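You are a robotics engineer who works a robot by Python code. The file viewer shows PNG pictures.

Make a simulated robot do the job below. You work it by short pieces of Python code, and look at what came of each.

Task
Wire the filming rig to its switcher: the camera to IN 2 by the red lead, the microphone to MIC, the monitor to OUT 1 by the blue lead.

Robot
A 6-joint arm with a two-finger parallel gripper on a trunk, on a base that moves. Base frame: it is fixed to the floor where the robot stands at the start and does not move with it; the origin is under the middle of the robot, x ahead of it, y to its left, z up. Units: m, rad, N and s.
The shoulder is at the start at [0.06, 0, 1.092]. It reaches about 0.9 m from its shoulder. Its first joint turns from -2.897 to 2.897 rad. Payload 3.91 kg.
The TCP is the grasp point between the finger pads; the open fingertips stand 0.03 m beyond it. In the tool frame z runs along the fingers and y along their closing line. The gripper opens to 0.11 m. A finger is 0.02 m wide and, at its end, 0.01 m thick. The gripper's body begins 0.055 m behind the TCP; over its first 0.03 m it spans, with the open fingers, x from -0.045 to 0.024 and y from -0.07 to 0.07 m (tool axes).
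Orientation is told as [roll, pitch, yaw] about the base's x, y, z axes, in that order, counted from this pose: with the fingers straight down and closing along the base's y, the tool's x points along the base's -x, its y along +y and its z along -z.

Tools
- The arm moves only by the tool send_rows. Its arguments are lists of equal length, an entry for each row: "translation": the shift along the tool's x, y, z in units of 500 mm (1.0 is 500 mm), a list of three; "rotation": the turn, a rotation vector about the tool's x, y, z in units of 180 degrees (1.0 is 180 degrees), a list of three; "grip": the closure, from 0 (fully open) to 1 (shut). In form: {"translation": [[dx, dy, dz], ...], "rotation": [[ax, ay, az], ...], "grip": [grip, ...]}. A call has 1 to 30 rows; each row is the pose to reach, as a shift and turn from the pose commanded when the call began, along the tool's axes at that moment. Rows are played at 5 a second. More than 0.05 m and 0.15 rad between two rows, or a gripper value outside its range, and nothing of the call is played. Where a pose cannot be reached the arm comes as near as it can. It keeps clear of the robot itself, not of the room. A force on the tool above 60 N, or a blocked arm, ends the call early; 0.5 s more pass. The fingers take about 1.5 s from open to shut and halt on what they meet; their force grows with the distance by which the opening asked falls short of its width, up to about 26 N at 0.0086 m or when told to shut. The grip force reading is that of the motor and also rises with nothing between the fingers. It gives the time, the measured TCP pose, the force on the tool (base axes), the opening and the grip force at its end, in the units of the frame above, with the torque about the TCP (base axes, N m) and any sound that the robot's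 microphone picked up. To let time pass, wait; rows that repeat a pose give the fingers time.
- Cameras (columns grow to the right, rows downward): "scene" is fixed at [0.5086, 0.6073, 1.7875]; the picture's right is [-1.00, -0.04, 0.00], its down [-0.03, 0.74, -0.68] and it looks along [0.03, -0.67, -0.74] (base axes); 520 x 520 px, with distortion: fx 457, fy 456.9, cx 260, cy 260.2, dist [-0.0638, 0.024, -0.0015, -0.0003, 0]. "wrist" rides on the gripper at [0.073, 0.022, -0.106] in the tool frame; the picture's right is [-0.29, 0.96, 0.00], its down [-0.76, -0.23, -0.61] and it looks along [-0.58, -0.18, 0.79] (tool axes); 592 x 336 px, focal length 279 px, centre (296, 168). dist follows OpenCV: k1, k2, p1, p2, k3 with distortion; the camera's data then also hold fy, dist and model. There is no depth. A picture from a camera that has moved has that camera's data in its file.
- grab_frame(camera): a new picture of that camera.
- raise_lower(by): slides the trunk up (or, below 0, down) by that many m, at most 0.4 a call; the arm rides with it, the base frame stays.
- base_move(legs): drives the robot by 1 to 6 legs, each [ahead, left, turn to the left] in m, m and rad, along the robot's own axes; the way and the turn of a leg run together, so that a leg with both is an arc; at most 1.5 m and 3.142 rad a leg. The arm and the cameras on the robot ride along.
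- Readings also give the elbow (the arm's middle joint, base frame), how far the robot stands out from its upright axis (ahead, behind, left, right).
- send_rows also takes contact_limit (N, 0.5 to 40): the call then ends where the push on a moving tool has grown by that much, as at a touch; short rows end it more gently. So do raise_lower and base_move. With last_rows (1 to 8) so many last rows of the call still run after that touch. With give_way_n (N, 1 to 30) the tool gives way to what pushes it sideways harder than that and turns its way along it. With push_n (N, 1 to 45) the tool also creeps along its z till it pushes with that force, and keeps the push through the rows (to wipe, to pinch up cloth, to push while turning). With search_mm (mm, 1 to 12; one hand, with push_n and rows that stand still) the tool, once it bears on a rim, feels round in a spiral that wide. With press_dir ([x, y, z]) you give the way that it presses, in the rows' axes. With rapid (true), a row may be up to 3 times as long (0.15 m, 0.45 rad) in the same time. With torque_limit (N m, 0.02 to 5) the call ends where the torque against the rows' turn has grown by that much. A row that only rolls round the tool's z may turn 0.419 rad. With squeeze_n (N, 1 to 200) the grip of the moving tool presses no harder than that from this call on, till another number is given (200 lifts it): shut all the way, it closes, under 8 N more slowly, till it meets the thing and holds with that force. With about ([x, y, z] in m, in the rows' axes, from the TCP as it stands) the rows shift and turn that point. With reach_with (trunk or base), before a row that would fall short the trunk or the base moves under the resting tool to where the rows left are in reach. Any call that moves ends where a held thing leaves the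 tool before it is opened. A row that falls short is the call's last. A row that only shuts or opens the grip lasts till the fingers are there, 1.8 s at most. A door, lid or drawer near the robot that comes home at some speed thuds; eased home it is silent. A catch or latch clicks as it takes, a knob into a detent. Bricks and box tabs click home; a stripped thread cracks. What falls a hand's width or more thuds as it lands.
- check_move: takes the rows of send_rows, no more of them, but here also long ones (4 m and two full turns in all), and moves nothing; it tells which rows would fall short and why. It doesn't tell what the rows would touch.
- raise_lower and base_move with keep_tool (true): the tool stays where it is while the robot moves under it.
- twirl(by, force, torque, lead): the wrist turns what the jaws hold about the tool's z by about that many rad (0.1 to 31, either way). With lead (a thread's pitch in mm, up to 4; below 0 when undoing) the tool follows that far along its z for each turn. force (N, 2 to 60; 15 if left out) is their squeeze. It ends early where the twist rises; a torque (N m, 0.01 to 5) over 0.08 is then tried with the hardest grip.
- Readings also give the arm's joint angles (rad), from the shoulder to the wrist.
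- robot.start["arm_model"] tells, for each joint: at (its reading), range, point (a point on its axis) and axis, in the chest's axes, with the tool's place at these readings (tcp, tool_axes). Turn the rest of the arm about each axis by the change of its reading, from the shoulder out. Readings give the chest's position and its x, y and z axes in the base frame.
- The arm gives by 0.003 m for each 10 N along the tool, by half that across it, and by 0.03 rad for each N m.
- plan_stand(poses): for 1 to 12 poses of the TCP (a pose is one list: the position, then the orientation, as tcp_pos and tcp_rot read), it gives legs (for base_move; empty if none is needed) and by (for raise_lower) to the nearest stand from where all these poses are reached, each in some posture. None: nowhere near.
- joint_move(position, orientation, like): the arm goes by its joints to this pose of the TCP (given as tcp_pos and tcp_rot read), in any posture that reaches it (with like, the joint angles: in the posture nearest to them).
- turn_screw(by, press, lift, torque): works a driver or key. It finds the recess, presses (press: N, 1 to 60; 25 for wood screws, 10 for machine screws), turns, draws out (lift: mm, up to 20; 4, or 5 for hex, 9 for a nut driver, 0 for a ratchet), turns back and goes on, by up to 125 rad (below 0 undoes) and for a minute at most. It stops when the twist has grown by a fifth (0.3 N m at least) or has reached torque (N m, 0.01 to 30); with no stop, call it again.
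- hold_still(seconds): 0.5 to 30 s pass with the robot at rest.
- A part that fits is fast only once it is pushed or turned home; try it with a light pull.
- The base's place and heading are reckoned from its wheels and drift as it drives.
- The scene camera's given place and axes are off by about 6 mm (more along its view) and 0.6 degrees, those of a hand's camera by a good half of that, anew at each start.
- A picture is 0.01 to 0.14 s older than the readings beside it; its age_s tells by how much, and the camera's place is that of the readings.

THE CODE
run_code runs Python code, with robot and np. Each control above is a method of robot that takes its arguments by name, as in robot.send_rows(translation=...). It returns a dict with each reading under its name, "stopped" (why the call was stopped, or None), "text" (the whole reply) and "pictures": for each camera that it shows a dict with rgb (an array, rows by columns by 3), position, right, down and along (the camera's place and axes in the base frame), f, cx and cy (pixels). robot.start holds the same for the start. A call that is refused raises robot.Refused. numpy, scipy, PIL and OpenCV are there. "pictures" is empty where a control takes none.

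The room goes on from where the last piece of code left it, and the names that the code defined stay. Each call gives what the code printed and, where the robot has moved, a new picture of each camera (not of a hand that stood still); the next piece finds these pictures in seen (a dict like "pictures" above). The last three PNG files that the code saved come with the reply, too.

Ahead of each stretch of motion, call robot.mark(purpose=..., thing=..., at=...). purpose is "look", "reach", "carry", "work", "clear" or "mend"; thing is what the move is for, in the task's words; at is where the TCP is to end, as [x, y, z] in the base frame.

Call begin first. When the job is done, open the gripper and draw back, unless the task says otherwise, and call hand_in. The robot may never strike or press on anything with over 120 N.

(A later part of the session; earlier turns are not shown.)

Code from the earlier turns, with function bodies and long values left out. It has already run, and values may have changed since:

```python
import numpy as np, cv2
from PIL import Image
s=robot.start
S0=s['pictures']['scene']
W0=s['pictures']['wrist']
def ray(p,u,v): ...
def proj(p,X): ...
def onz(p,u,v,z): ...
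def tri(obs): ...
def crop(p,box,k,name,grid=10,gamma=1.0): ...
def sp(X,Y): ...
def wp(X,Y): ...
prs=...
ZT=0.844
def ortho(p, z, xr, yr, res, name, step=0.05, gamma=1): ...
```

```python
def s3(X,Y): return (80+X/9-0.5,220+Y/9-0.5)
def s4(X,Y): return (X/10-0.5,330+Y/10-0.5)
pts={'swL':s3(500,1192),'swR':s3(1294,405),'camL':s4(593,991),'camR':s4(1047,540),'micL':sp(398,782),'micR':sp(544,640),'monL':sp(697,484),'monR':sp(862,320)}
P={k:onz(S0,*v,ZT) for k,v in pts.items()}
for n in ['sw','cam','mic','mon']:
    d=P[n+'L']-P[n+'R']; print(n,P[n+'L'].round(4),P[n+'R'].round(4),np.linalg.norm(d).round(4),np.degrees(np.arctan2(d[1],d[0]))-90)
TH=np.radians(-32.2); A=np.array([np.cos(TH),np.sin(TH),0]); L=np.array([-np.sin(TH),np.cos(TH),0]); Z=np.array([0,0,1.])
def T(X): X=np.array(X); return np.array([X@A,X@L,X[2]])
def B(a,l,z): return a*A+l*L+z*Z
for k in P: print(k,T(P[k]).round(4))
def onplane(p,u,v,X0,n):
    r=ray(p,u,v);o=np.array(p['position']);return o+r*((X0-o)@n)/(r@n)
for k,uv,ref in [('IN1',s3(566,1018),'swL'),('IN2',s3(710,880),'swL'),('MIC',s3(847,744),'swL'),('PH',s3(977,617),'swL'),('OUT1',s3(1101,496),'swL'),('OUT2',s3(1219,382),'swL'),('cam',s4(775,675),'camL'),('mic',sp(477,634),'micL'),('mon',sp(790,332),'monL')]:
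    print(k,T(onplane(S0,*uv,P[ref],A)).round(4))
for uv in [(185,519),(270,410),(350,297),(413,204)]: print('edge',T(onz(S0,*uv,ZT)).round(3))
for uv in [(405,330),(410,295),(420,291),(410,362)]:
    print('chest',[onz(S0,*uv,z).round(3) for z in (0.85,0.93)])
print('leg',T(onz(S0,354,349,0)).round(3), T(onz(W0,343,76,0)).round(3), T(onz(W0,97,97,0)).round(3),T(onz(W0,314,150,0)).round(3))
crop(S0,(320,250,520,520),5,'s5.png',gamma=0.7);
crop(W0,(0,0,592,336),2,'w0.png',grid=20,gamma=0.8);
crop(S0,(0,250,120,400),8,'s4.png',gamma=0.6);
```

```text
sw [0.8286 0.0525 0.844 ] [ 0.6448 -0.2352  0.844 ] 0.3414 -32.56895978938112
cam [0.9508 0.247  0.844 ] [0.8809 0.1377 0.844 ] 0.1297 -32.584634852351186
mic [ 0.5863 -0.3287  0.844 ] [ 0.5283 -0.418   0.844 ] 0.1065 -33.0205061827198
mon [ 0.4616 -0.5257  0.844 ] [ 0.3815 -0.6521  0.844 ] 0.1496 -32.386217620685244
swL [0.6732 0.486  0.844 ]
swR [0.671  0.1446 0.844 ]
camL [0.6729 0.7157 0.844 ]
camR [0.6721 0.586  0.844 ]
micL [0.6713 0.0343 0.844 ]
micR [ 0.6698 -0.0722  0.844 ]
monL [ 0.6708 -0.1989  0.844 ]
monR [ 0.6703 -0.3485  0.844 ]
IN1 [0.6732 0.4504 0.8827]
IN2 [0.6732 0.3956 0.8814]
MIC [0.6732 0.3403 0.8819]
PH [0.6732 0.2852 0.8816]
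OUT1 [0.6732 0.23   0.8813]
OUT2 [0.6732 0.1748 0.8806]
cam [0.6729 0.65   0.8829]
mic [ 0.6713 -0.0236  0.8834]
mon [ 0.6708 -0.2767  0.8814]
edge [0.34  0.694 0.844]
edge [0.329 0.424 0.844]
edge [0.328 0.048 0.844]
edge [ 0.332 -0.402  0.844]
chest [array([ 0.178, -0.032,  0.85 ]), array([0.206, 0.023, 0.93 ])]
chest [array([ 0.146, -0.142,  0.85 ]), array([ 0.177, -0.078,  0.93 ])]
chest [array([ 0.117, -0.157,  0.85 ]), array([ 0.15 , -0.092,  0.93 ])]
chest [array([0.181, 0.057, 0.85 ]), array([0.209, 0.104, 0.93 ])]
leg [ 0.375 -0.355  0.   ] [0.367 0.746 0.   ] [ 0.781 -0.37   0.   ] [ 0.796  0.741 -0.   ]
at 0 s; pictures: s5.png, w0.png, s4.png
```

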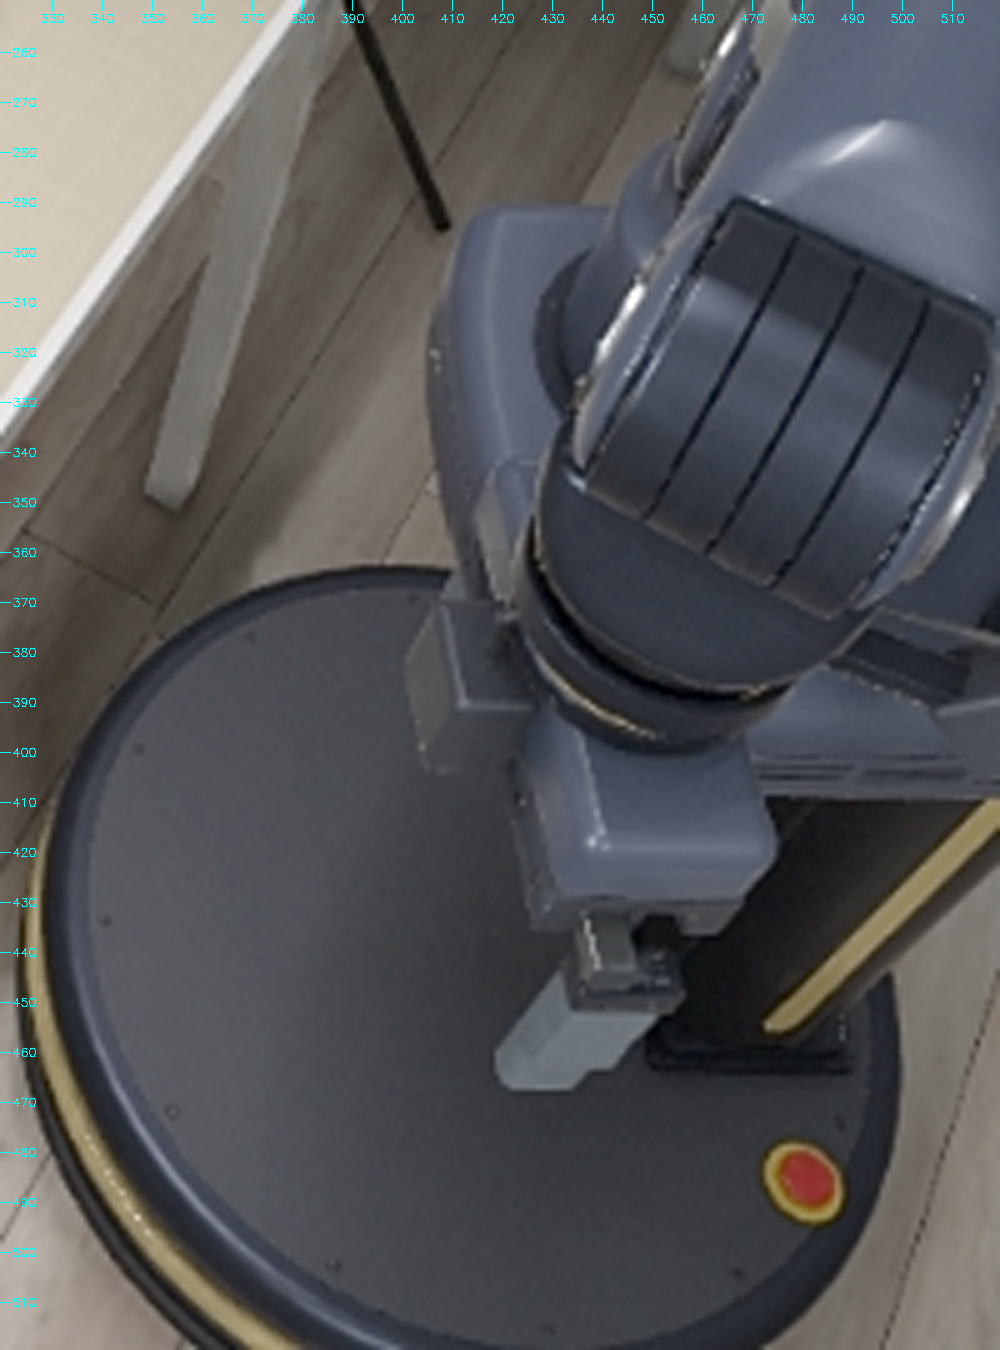

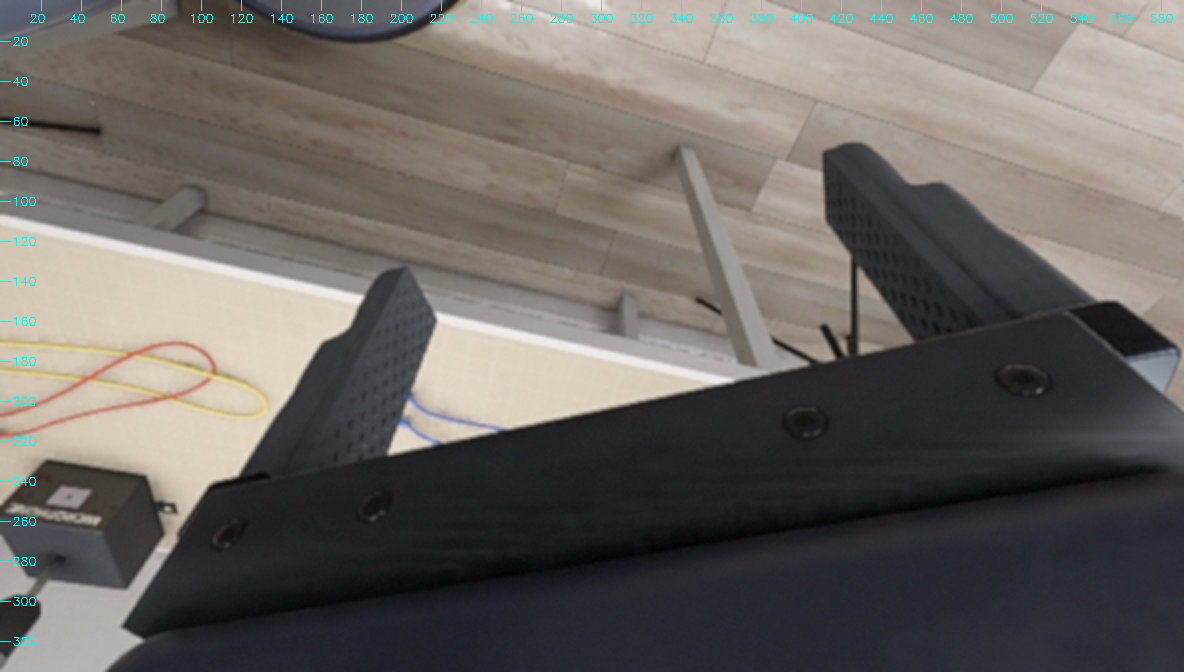

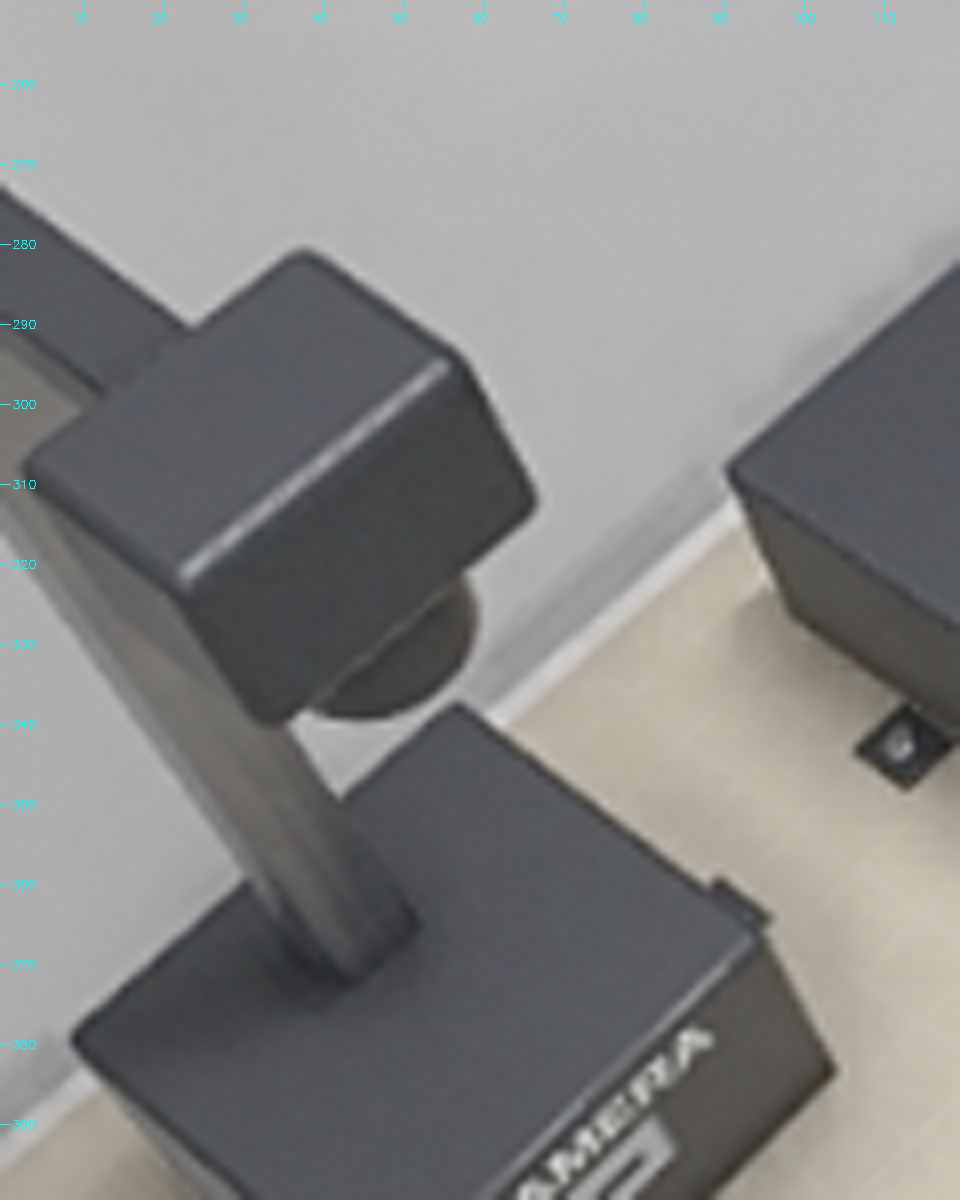

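```python
TH=np.radians(-32.5); A=np.array([np.cos(TH),np.sin(TH),0]); L=np.array([-np.sin(TH),np.cos(TH),0])
for k in P: print(k,T(P[k]).round(4))
lc=T((P['camL']+P['camR'])/2)[1]; print(lc)
for n,(u1,v1),(u2,v2) in [('top front',(22.7,321.8),(55.8,294.8)),('bot front',(33,340.2),(67,312)),('top back',(2.5,307.5),(37.5,280.5))]:
    best=None
    for z in np.arange(0.95,1.3,0.001):
        p1=T(onz(S0,u1,v1,z));p2=T(onz(S0,u2,v2,z));e=abs((p1[1]+p2[1])/2-lc)
        if best is None or e<best[0]: best=(e,p1.round(3),p2.round(3))
    print(n,best)
lm=T((P['micL']+P['micR'])/2)[1]
print('mic top',T(onplane(S0,237.5,160,B(0,lm,0),L)), T(onplane(S0,238.5,201,B(0,lm,0),L)))
lo=T((P['monL']+P['monR'])/2)[1]
for z in (1.03,1.04,1.05,1.06,1.08):
    print('screen',T(onz(S0,273,134.5,z)).round(3),T(onz(S0,309.5,106,z)).round(3),lo)
for n,uv in {'red1':sp(665,580),'red2':sp(758,582),'yel1':sp(1001,607),'yel2':sp(1082,643),'blue1':(243.3,336.8),'blue2':(257.3,345)}.items():
    print(n,T(onz(S0,*uv,ZT+0.007)).round(4))
crop(S0,(225,320,275,365),20,'s4.png',gamma=0.8,grid=5);
crop(S0,(272,198,356,234),16,'s5.png',gamma=0.8,grid=5);
```

```text
swL [0.6706 0.4895 0.844 ]
swR [0.6702 0.1481 0.844 ]
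camL [0.6692 0.7192 0.844 ]
camR [0.669  0.5895 0.844 ]
micL [0.6711 0.0378 0.844 ]
micR [ 0.6702 -0.0687  0.844 ]
monL [ 0.6718 -0.1954  0.844 ]
monR [ 0.6721 -0.345   0.844 ]
0.6543182699239495
top front (np.float64(0.00010683050641591141), array([0.565, 0.683, 1.283]), array([0.565, 0.626, 1.283]))
bot front (np.float64(4.875857256447791e-05), array([0.565, 0.685, 1.24 ]), array([0.565, 0.624, 1.24 ]))
top back (np.float64(2.6524405496552994e-05), array([0.61 , 0.684, 1.282]), array([0.61 , 0.624, 1.282]))
mic top [ 0.73285337 -0.01544186  1.07143218] [ 0.73563452 -0.01544186  0.92800431]
screen [ 0.76  -0.228  1.03 ] [ 0.757 -0.44   1.03 ] -0.2701695520396258
screen [ 0.751 -0.215  1.04 ] [ 0.748 -0.423  1.04 ] -0.2701695520396258
screen [ 0.743 -0.201  1.05 ] [ 0.74  -0.407  1.05 ] -0.2701695520396258
screen [ 0.734 -0.188  1.06 ] [ 0.731 -0.391  1.06 ] -0.2701695520396258
screen [ 0.717 -0.161  1.08 ] [ 0.714 -0.359  1.08 ] -0.2701695520396258
red1 [ 0.6441 -0.1248  0.851 ]
red2 [ 0.6099 -0.1471  0.851 ]
yel1 [ 0.5143 -0.1939  0.851 ]
yel2 [ 0.4744 -0.1936  0.851 ]
blue1 [0.482  0.3107 0.851 ]
blue2 [0.4411 0.3102 0.851 ]
at 0 s; pictures: s4.png, s5.png
```

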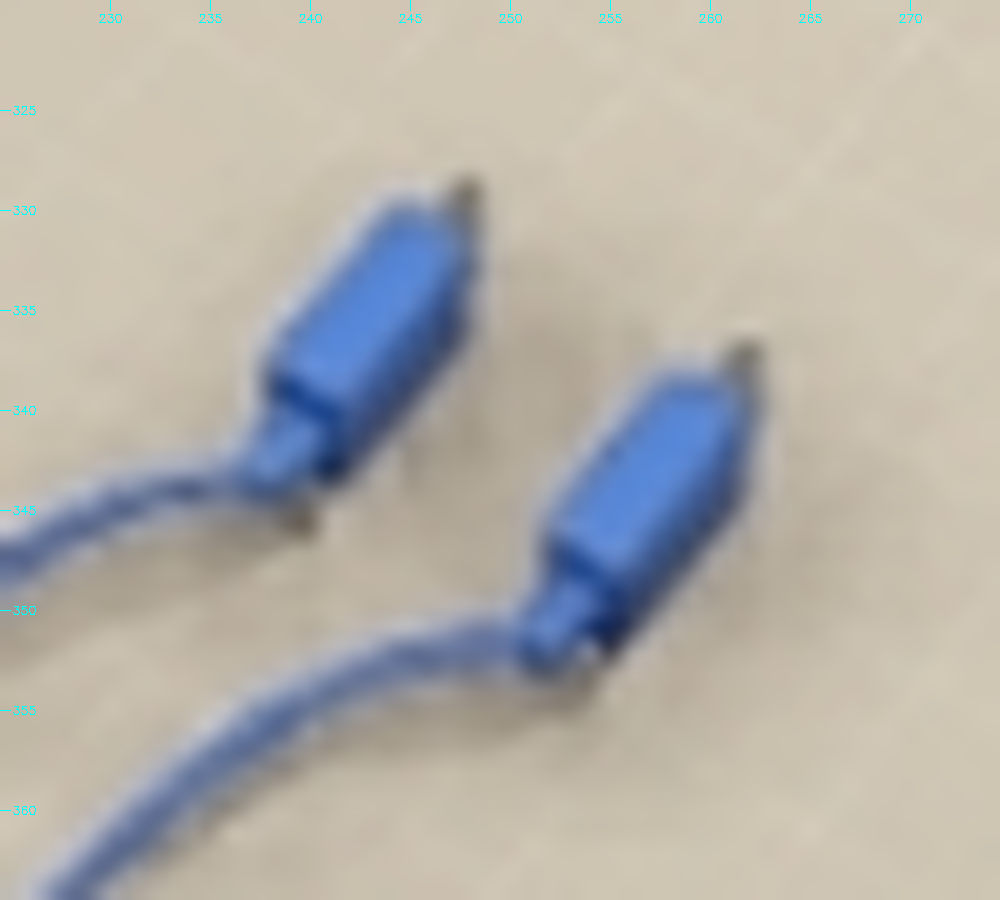

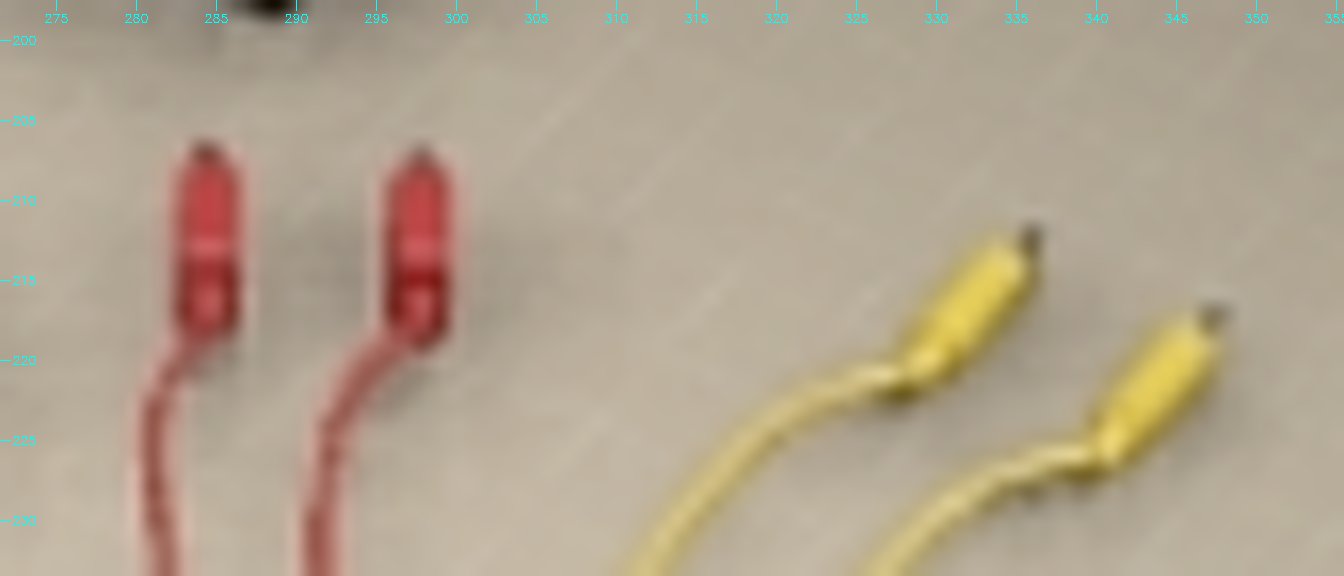

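```python
from scipy.spatial.transform import Rotation as Rot, Slerp
R0=np.diag([-1.,1,-1])
def Rof(rpy): return Rot.from_euler('xyz',rpy).as_matrix()@R0
def rpyof(R): return Rot.from_matrix(R@R0).as_euler('xyz')
LOG=[]; ST={}
def note(r,show=True):
    ST['r']=r; ST['p']=np.array(r['tcp_pos']); ST['R']=Rof(r['tcp_rot'])
    if show:
        print('t',r['clock'],'T',T(ST['p']).round(4),'rot',np.round(r['tcp_rot'],3),'F',T(r['contact_force']).round(1),'Tq',T(r['ft_torque']).round(2),'open',r['opening'],'gf',r['grasp_force'],'stopped',r['stopped'])
        ex=[l for l in r['text'].split('\n') if not l.startswith(('clock','tcp_','contact_force','ft_torque','opening','grasp_force','elbow','trunk travel','robot x','stands out','chest'))]
        print('  ',' | '.join(ex))
    return r
VIEWS={}
def snap(name,cam='wrist'):
    r=robot.grab_frame(camera=cam)
    p=dict(r['pictures'][cam]); p['tp']=ST['p'].copy(); p['tR']=ST['R'].copy()
    VIEWS[name]=p; return p
VIEWS['w0']=dict(W0,tp=np.array(s['tcp_pos']),tR=Rof(s['tcp_rot']))
tgt=B(0.07,0.245,0)
h=TH/2; d=Rot.from_euler('z',-h).apply(tgt)/(np.sin(h)/h)
print(tgt,d)
tc=tgt+Rot.from_euler('z',TH).apply(s['tcp_pos'])
robot.mark(purpose='reach',thing='red lead',at=tc.tolist())
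r=note(robot.base_move(legs=[[float(d[0]),float(d[1]),float(TH)]]))
print(r['text'])
p=snap('w1'); crop(p,(0,0,592,336),2,'w.png',grid=20);
```

```text
[0.19067581 0.16901993 0.        ] [0.13759889 0.21854227 0.        ]
t 2.3 T [0.3638 0.5806 1.1804] rot [-0.004 -0.001 -0.581] F [ 0.1 -0.  -1.1] Tq [-0.01 -0.02  0.02] open 0.11 gf 0.1 stopped None
   joint angles: [-0.972, 0.29, 0.0, 1.381, 0.0, 1.471, 0.974]
clock: 2.3
tcp_pos: [0.6188, 0.2942, 1.1804]
tcp_rot: [-0.004, -0.001, -0.581]
contact_force: [0.1, -0.1, -1.1]
ft_torque: [-0.02, -0.01, 0.02]
opening: 0.11
grasp_force: 0.1
joint angles: [-0.972, 0.29, 0.0, 1.381, 0.0, 1.471, 0.974]
elbow: [0.3119, 0.1651, 1.4477]
trunk travel left (down, up): [-0.532, 0.058]
robot x, y, heading: [0.1926, 0.1678, -0.575]
stands out: [0.343, 0.296, 0.408, 0.296]
chest position: [0.1935, 0.1716, 1.0923]
chest axes: [[0.836, -0.5487, -0.0002], [0.5487, 0.836, -0.0012], [0.0008, 0.0009, 1.0]]
at 2 s; pictures: scene, wrist, w.png
```

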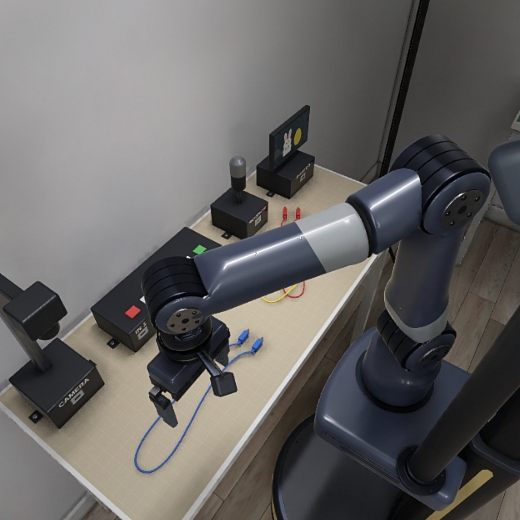

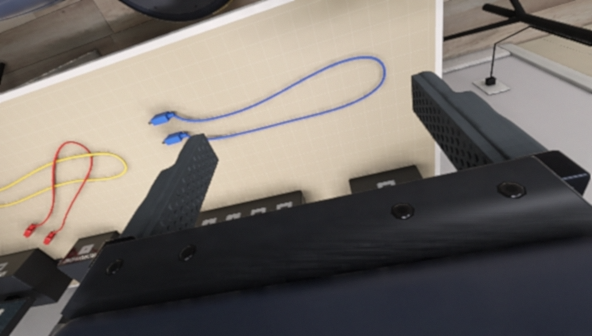

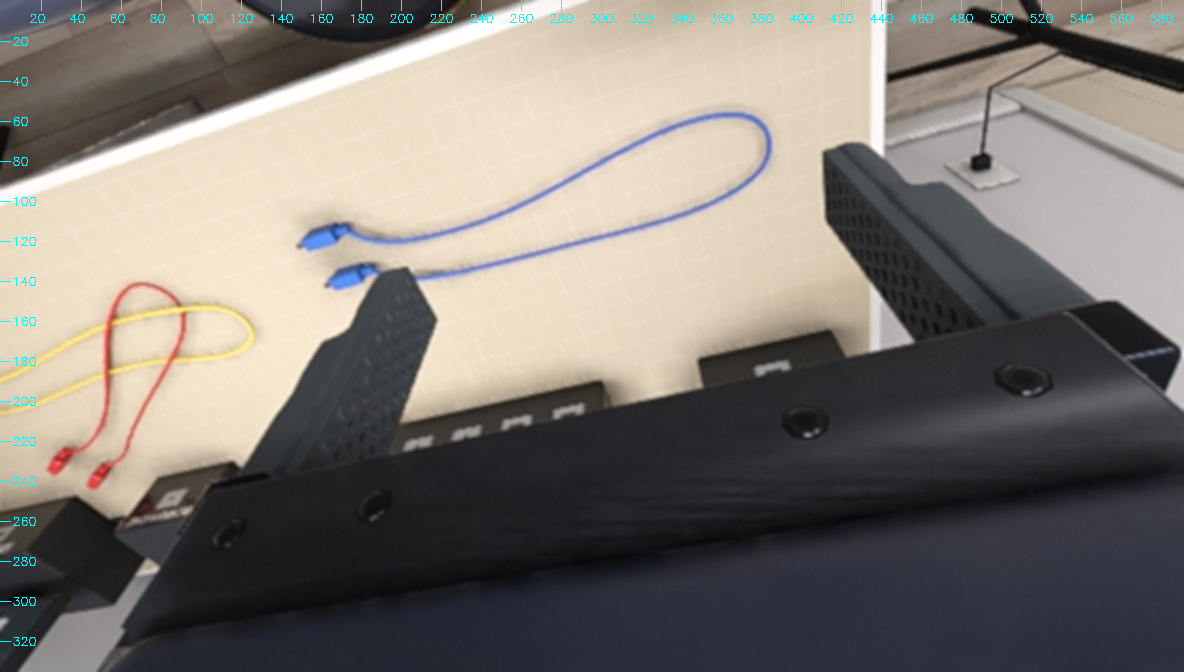

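```python
p=VIEWS['w1']
crop(p,(140,100,200,155),18,'a.png',grid=5);
crop(p,(10,130,135,255),9,'b.png',grid=10);
print({k:v for k,v in p.items() if k!='rgb'})
for n in ['w0','w1']:
    q=VIEWS[n]; R=q['tR']; print((R.T@(q['position']-q['tp'])).round(4),(R.T@q['right']).round(4),(R.T@q['down']).round(4),(R.T@q['along']).round(4))
```

```text
{'position': array([0.5707, 0.3519, 1.2862]), 'right': array([ 0.7678,  0.6407, -0.0026]), 'down': array([ 0.5098, -0.6086,  0.6081]), 'along': array([ 0.388 , -0.4682, -0.7939]), 'f': 278.9, 'cx': 296.0, 'cy': 168.0, 'age_s': 0.028, 'tp': array([0.6188, 0.2942, 1.1804]), 'tR': array([[-0.83591379,  0.54885908, -0.00135953],
       [ 0.54885985,  0.83590533, -0.0038925 ],
       [-0.001     , -0.00399999, -0.9999915 ]])}
[ 0.0722  0.021  -0.1045] [-2.893e-01  9.573e-01  9.000e-04] [-0.7587 -0.2287 -0.61  ] [-0.5837 -0.1772  0.7924]
[ 0.0718  0.0214 -0.106 ] [-2.902e-01  9.570e-01 -9.000e-04] [-0.7608 -0.2314 -0.6064] [-0.5805 -0.1752  0.7952]
at 2 s; pictures: a.png, b.png
```

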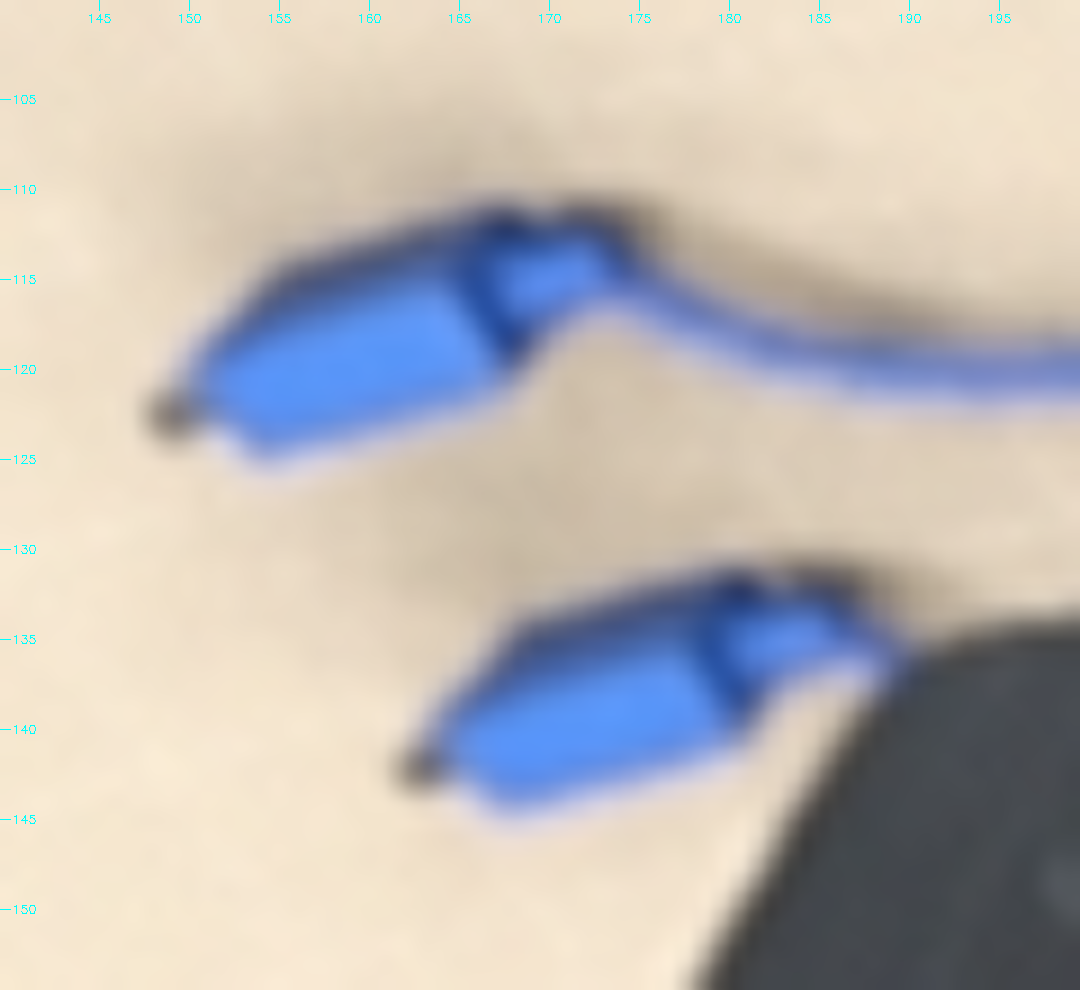

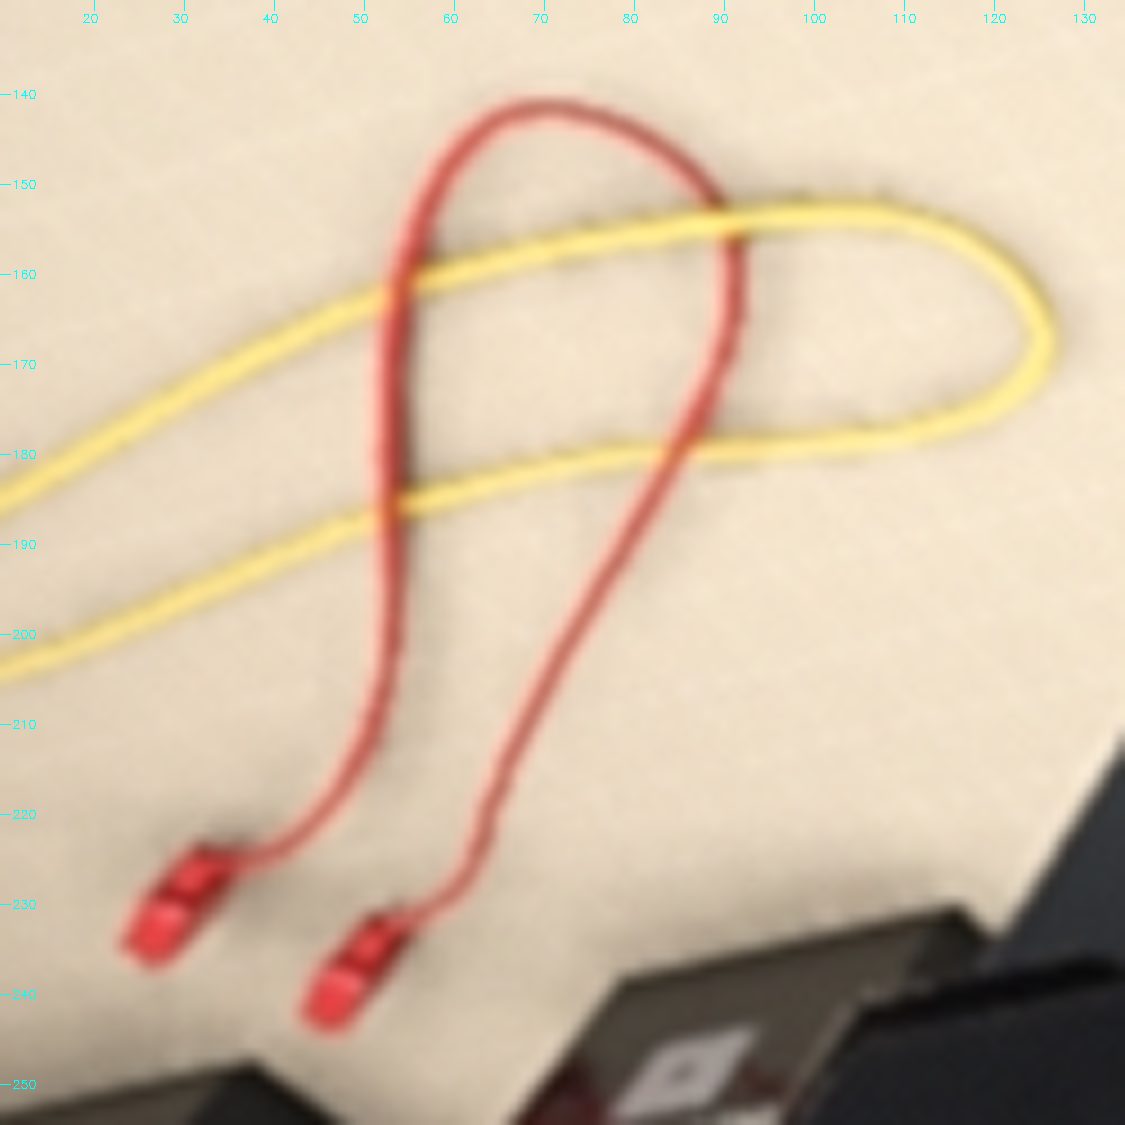

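```python
from scipy.interpolate import CubicSpline, PchipInterpolator
def Ry(yaw_deg,tilt=0,roll=0):
    # yaw relative to table normal; tilt>0: fingers point forward; roll about the forward axis
    return Rot.from_euler('z',TH+np.radians(yaw_deg)).as_matrix()@Rot.from_euler('x',np.radians(roll)).as_matrix()@Rot.from_euler('y',-np.radians(tilt)).as_matrix()@R0
def G(op): return float(np.clip(1-op/0.11,0,1))
CMD={'p':ST['p'].copy(),'R':ST['R'].copy(),'g':0.0}
def rows_from(poses):
    p0,Rc=CMD['p'],CMD['R']
    tr=[(Rc.T@(p-p0)/0.5).tolist() for p,R,g in poses]
    ro=[(Rot.from_matrix(Rc.T@R).as_rotvec()/np.pi).tolist() for p,R,g in poses]
    return dict(translation=tr,rotation=ro,grip=[float(np.clip(g,0,1)) for p,R,g in poses])
def path(wps,v=0.04,w=0.12,nmin=2,ease=True):
    # wps: list of (p,R,g); smooth path from CMD
    W=[(CMD['p'],CMD['R'],CMD['g'])]+[(np.array(p,float),R,(CMD['g'] if g is None else g)) for p,R,g in wps]
    seg=[max(np.linalg.norm(b[0]-a[0])/v,Rot.from_matrix(a[1].T@b[1]).magnitude()/w,1e-3) for a,b in zip(W,W[1:])]
    t=np.r_[0,np.cumsum(seg)]
    ps=PchipInterpolator(t,np.array([T(x[0]) for x in W])); sl=Slerp(t,Rot.from_matrix([x[1] for x in W]))
    n=max(nmin,int(np.ceil(t[-1]))+(1 if ease else 0))
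    while True:
        vv=np.ones(n)
        if ease and n>=4: vv[0]=vv[-1]=0.5
        if ease and n>=8: vv[0]=vv[-1]=0.35; vv[1]=vv[-2]=0.75
        u=np.clip(np.cumsum(vv)/vv.sum()*t[-1],0,t[-1])
        out=[(B(*ps(x)),sl(x).as_matrix(),float(np.interp(x,t,[y[2] for y in W]))) for x in u]
        al=[W[0]]+out
        if all(np.linalg.norm(b[0]-a[0])<0.049 and Rot.from_matrix(a[1].T@b[1]).magnitude()<0.147 for a,b in zip(al,al[1:])): return out
        n+=1
def play(poses,show=True,**kw):
    for i in range(0,len(poses),30):
        ch=poses[i:i+30]
        r=note(robot.send_rows(**rows_from(ch),**kw),show)
        LOG.append((ch[-1],r))
        if r['stopped'] or any(k in kw for k in('push_n','give_way_n')):
            CMD.update(p=ST['p'].copy(),R=ST['R'].copy(),g=ch[-1][2]); 
            if r['stopped']: return r
        else: CMD.update(p=ch[-1][0].copy(),R=ch[-1][1].copy(),g=ch[-1][2])
    return r
def check(poses):
    r=robot.check_move(**rows_from(poses[:30])); print(r['text'])
pp=path([(B(0.45,0.33,0.97),Ry(-20),0.0)])
print(len(pp)); check(pp+path([(B(0.61,-0.147,0.95),Ry(-57.5),0.5)])[-1:])
robot.mark(purpose='reach',thing='red lead',at=B(0.61,-0.147,0.88).tolist())
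r=play(pp)
p=snap('w2'); crop(p,(0,0,592,336),2,'w.png',grid=20);
print(proj(p,[B(0.482,0.3107,0.851),B(0.441,0.31,0.851)]))
```

```text
10
every row is in reach
t 4.8 T [0.4486 0.33   0.9677] rot [ 0.004  0.    -0.913] F [-0.4  0.6 -0.8] Tq [-0.   -0.01 -0.02] open 0.11 gf 0.2 stopped None
   joint angles: [-0.267, 0.412, 0.0, 1.969, 0.002, 0.761, 0.597] | joints allow a turn about the tool's z of: [2.269, -3.491]
[[302.82826707 116.61242569]
 [272.38042176  80.33486954]]
at 5 s; pictures: scene, wrist, w.png
```

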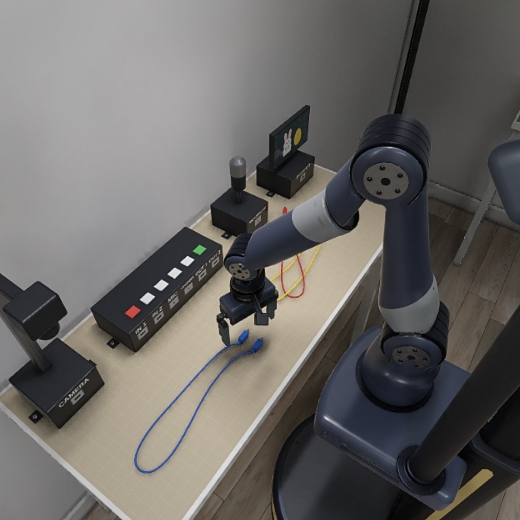

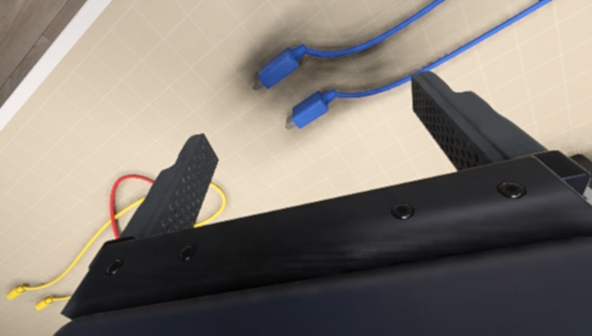

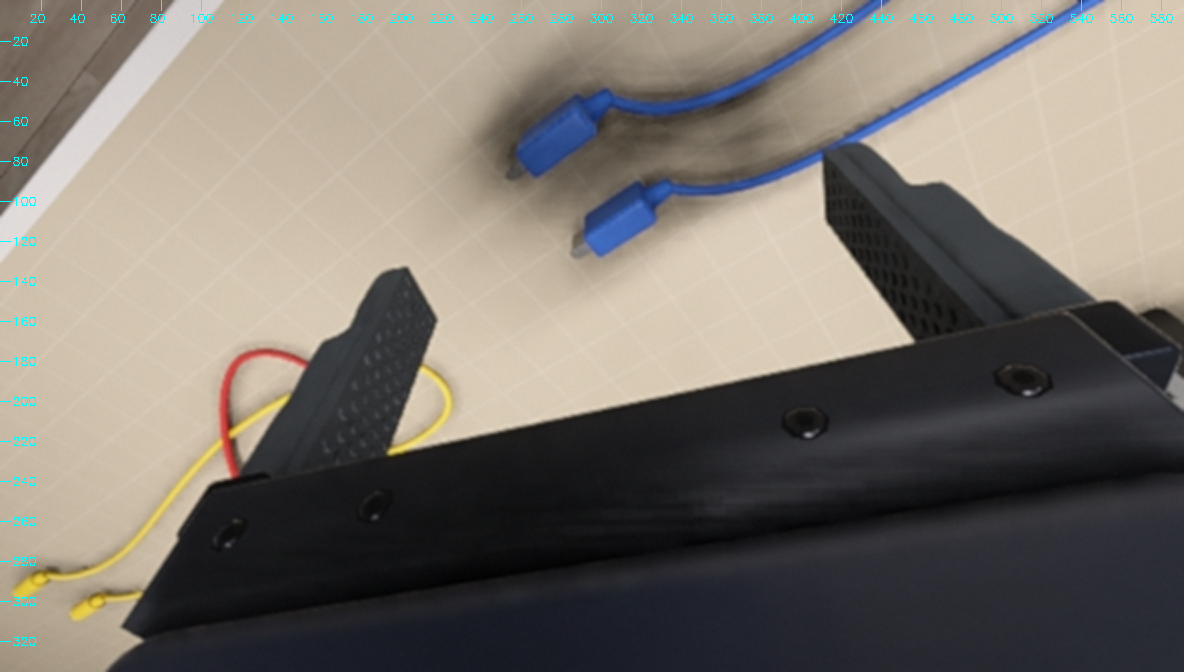

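```python
def avg(n=6,cam='wrist'):
    return np.mean([robot.grab_frame(camera=cam)['pictures'][cam]['rgb'].astype(float) for i in range(n)],0).round().astype(np.uint8)
p=VIEWS['w2']; p['rgb']=avg()
crop(p,(240,35,350,140),12,'a.png',grid=5,gamma=0.8);
q=p; R=q['tR']; print((R.T@(q['position']-q['tp'])).round(4),(R.T@q['right']).round(4),(R.T@q['down']).round(4),(R.T@q['along']).round(4))
print(T(p['position']))
```

```text
[ 0.0721  0.0208 -0.1056] [-0.2923  0.9564  0.0032] [-0.7594 -0.2301 -0.6085] [-0.5812 -0.1803  0.7935]
[0.38767407 0.37360721 1.0734    ]
at 5 s; pictures: a.png
```

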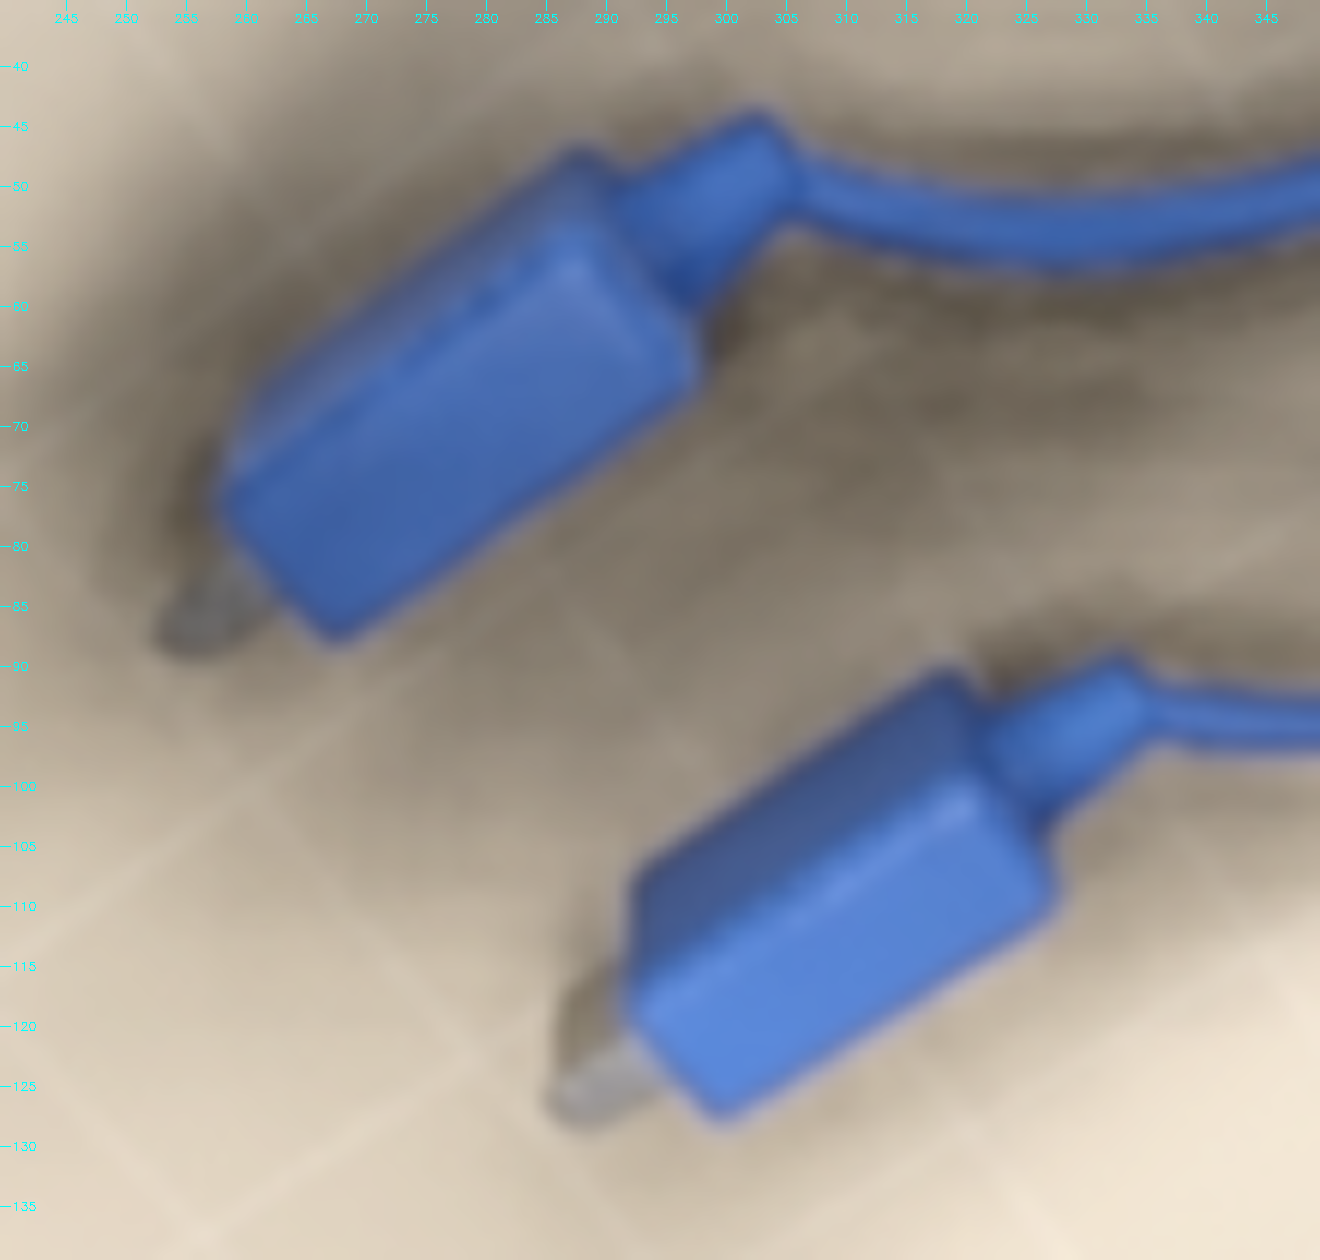

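```python
def face(p,a0,lr,zr,res,name=None,gamma=0.8,step=0.01,rgb=None):
    ls=np.arange(lr[1],lr[0],-res); zs=np.arange(zr[1],zr[0],-res)
    LL,ZZ=np.meshgrid(ls,zs)
    Pn=a0*A+LL.reshape(-1,1)*L+ZZ.reshape(-1,1)*Z
    uv=proj(p,Pn).astype(np.float32)
    a=cv2.remap(p['rgb'] if rgb is None else rgb,uv[:,0].reshape(LL.shape),uv[:,1].reshape(LL.shape),cv2.INTER_CUBIC)
    a=(255*(a/255.)**gamma).astype(np.uint8).copy()
    if step:
        for l in np.arange(np.ceil(lr[0]/step)*step,lr[1],step):
            c=int(round((lr[1]-l)/res)); cv2.line(a,(c,0),(c,8),(0,255,255),1); cv2.putText(a,'%d'%round(l*1000),(c-12,20),0,0.35,(0,255,255),1)
        for z in np.arange(np.ceil(zr[0]/step)*step,zr[1],step):
            r=int(round((zr[1]-z)/res)); cv2.line(a,(0,r),(8,r),(0,255,255),1); cv2.putText(a,'%d'%round(z*1000),(10,r+4),0,0.35,(0,255,255),1)
    if name: Image.fromarray(a).save(name)
    return a
Sa=dict(S0,rgb=avg(10,'scene'))
a1=face(Sa,0.6705,(0.14,0.50),(0.835,0.935),0.00025)
a2=face(Sa,0.6695,(0.58,0.73),(0.835,0.935),0.00025)
a3=face(Sa,0.6715,(-0.35,-0.19),(0.835,0.935),0.00025)
a4=face(W0,0.6705,(-0.08,0.05),(0.835,0.935),0.00025)
a5=face(VIEWS['w1'],0.6705,(0.14,0.50),(0.835,0.935),0.00025)
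Wd=a1.shape[1]
def pad(a): return np.pad(a,((0,0),(0,Wd-a.shape[1]),(0,0)))
Image.fromarray(np.vstack([a1,pad(np.hstack([a2,a3])),a5])).save('a.png')
```

```text
at 5 s; pictures: a.png
```

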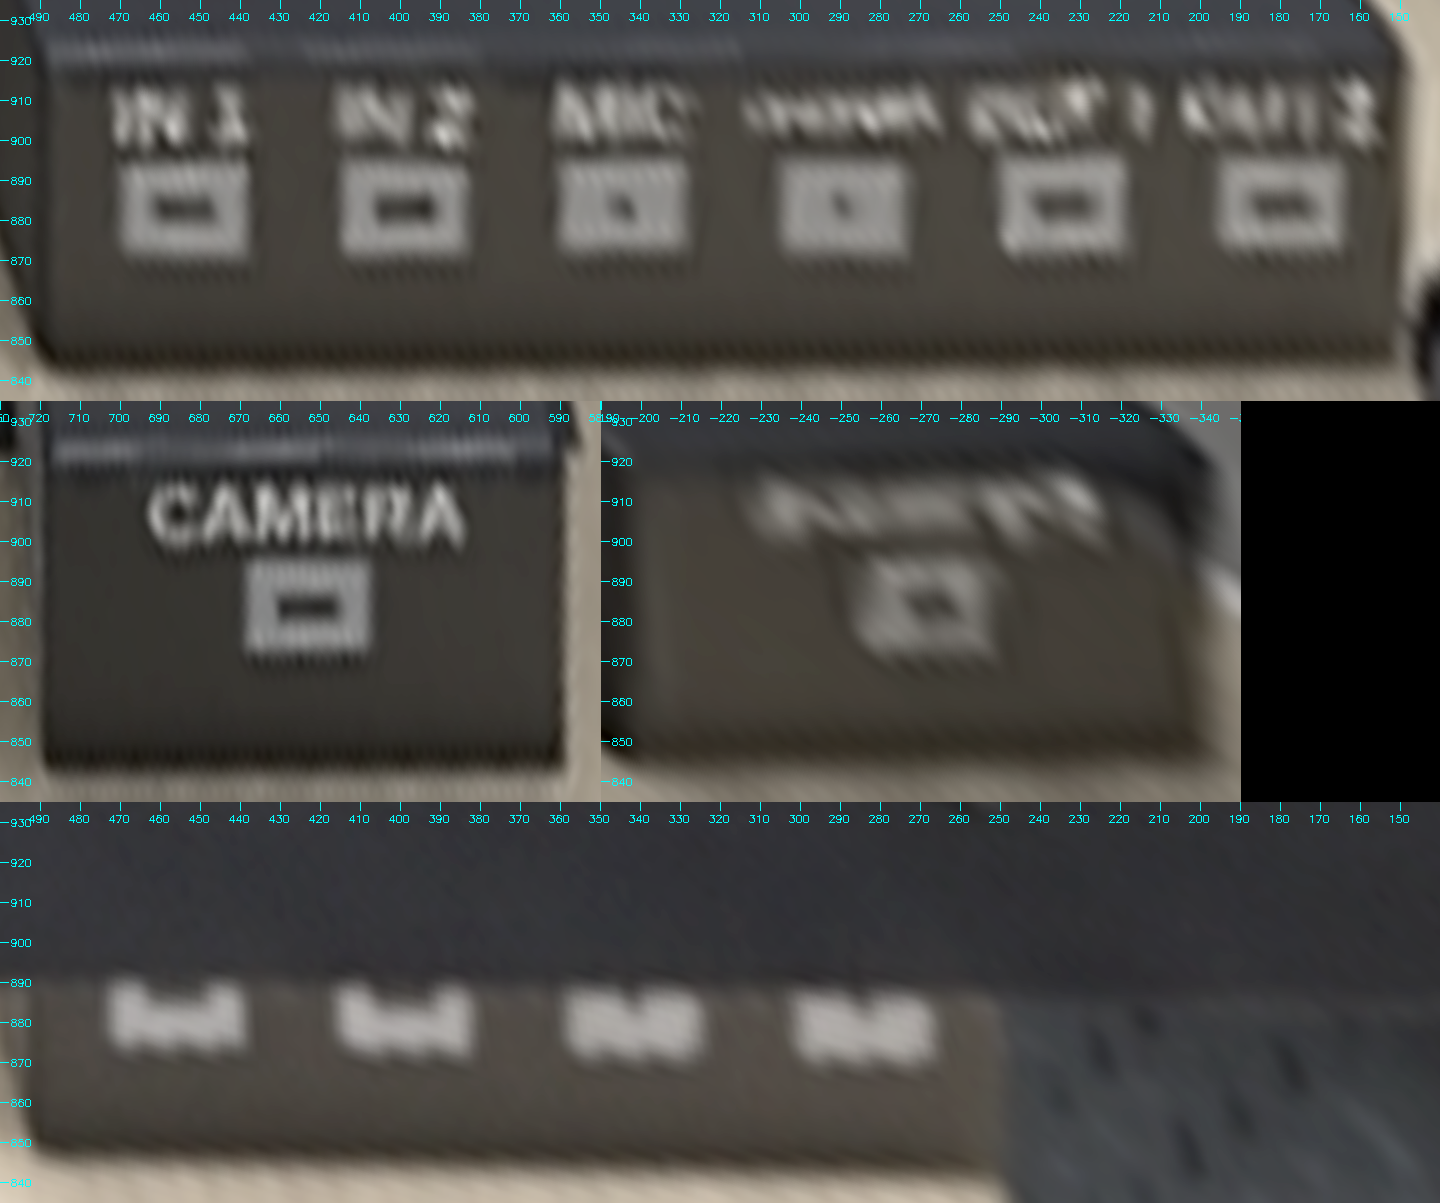

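```python
from scipy.optimize import least_squares
from scipy.spatial import ConvexHull
def cmask(rgb,col):
    f=rgb.astype(np.float32); r,g,b=f[...,0],f[...,1],f[...,2]; s_=r+g+b+30
    return {'blue':(b-r)/s_,'red':(r-g)/s_,'yellow':((r+g)/2-b)/s_}[col]
def contour(p,col,box,thr,k=6):
    x0,y0,x1,y1=box
    m=cmask(p['rgb'],col)[y0:y1,x0:x1]
    M=(cv2.resize(m,None,fx=k,fy=k,interpolation=cv2.INTER_CUBIC)>thr).astype(np.uint8)
    cs,_=cv2.findContours(M,cv2.RETR_LIST,cv2.CHAIN_APPROX_NONE)
    c=np.vstack([c[:,0,:] for c in cs if len(c)>30]).astype(float)
    ok=(c[:,0]>1)&(c[:,1]>1)&(c[:,0]<M.shape[1]-2)&(c[:,1]<M.shape[0]-2)
    return ((c[ok]+0.5)/k-0.5+[x0,y0])[::3]
_sph=np.array([[np.cos(e)*np.cos(a),np.cos(e)*np.sin(a),np.sin(e)] for e in np.radians([-90,-60,-30,0,30,60,90]) for a in np.radians(np.arange(0,360,30))])
def rbox(Ln,W,H,r,c=(0,0,0)):
    cs=np.array([[i*(Ln/2-r),j*(W/2-r),k*(H/2-r)] for i in(-1,1) for j in(-1,1) for k in(-1,1)])
    return (cs[:,None]+r*_sph[None]).reshape(-1,3)+c
def cone(x0,r0,x1,r1):
    a=np.radians(np.arange(0,360,15))
    return np.vstack([np.c_[np.full(len(a),x),r*np.cos(a),r*np.sin(a)] for x,r in((x0,r0),(x1,r1))])
def sdist(uv,pts):
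    h=ConvexHull(uv); return (pts@h.equations[:,:2].T+h.equations[:,2]).max(1)
def PR(yaw,pitch=0,roll=0): return Rot.from_euler('ZYX',[TH+np.radians(yaw),-np.radians(pitch),np.radians(roll)]).as_matrix()
def draw(p,parts,box,k,name=None,gamma=0.8,pts=None):
    a=crop(p,box,k,'_t.png',grid=5 if k>=10 else 10,gamma=gamma)
    for X in parts:
        uv=proj(p,X); h=uv[ConvexHull(uv).vertices]
        cv2.polylines(a,[np.round((h-box[:2]+0.5)*k*16).astype(np.int32)],True,(0,255,0),1,cv2.LINE_AA,4)
    if pts is not None:
        for q in pts: cv2.circle(a,tuple(np.round((q-box[:2]+0.5)*k).astype(int).tolist()),1,(255,255,0),-1)
    if name: Image.fromarray(a).save(name)
    return a
p=VIEWS['w2']
m=cmask(p['rgb'],'blue'); print(m[112,310],m[125,320],m[70,275],m[75,300])
c1=contour(p,'blue',(285,85,335,132),0.10); c2=contour(p,'blue',(252,40,305,92),0.11)
def model(x,i,zt):
    Ln,W,H,r,bl,r0,r1=x[:7]*1e-3; a,l,yaw=x[7+3*i:10+3*i]
    R=PR(yaw); c=B(a*1e-3,l*1e-3,zt+H/2)
    return [rbox(Ln,W,H,r)@R.T+c,cone(-Ln/2,r0,-Ln/2-bl,r1)@R.T+c]
def res(x,zt):
    return np.concatenate([np.minimum(*[sdist(proj(p,X),c) for X in model(x,i,zt)]) for i,c in enumerate((c1,c2))]+[[x[3]-1.5]])
for zt in (0.844,0.840):
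    f=least_squares(res,[28,11,20,1.5,10,4,3,478,313,-90,438,313,-90],args=(zt,),loss='soft_l1',f_scale=0.3,diff_step=1e-4)
    print(zt,f.x.round(2),np.std(f.fun))
draw(p,model(f.x,0,zt)+model(f.x,1,zt),(240,35,350,140),12,'a.png',pts=np.vstack([c1,c2]));
```

```text
0.32289156 -0.06282722 0.33641976 -0.07348243
0.844 [ 31.18  13.21  21.89   3.47   9.87   4.95   3.16 477.91 320.16 -90.04
 435.02 321.   -91.19] 0.23252682253483042
0.84 [ 31.72  13.44  22.27   3.53  10.04   5.04   3.22 479.48 319.23 -90.04
 435.85 320.08 -91.19] 0.233703791053195
at 5 s; pictures: _t.png, a.png
```

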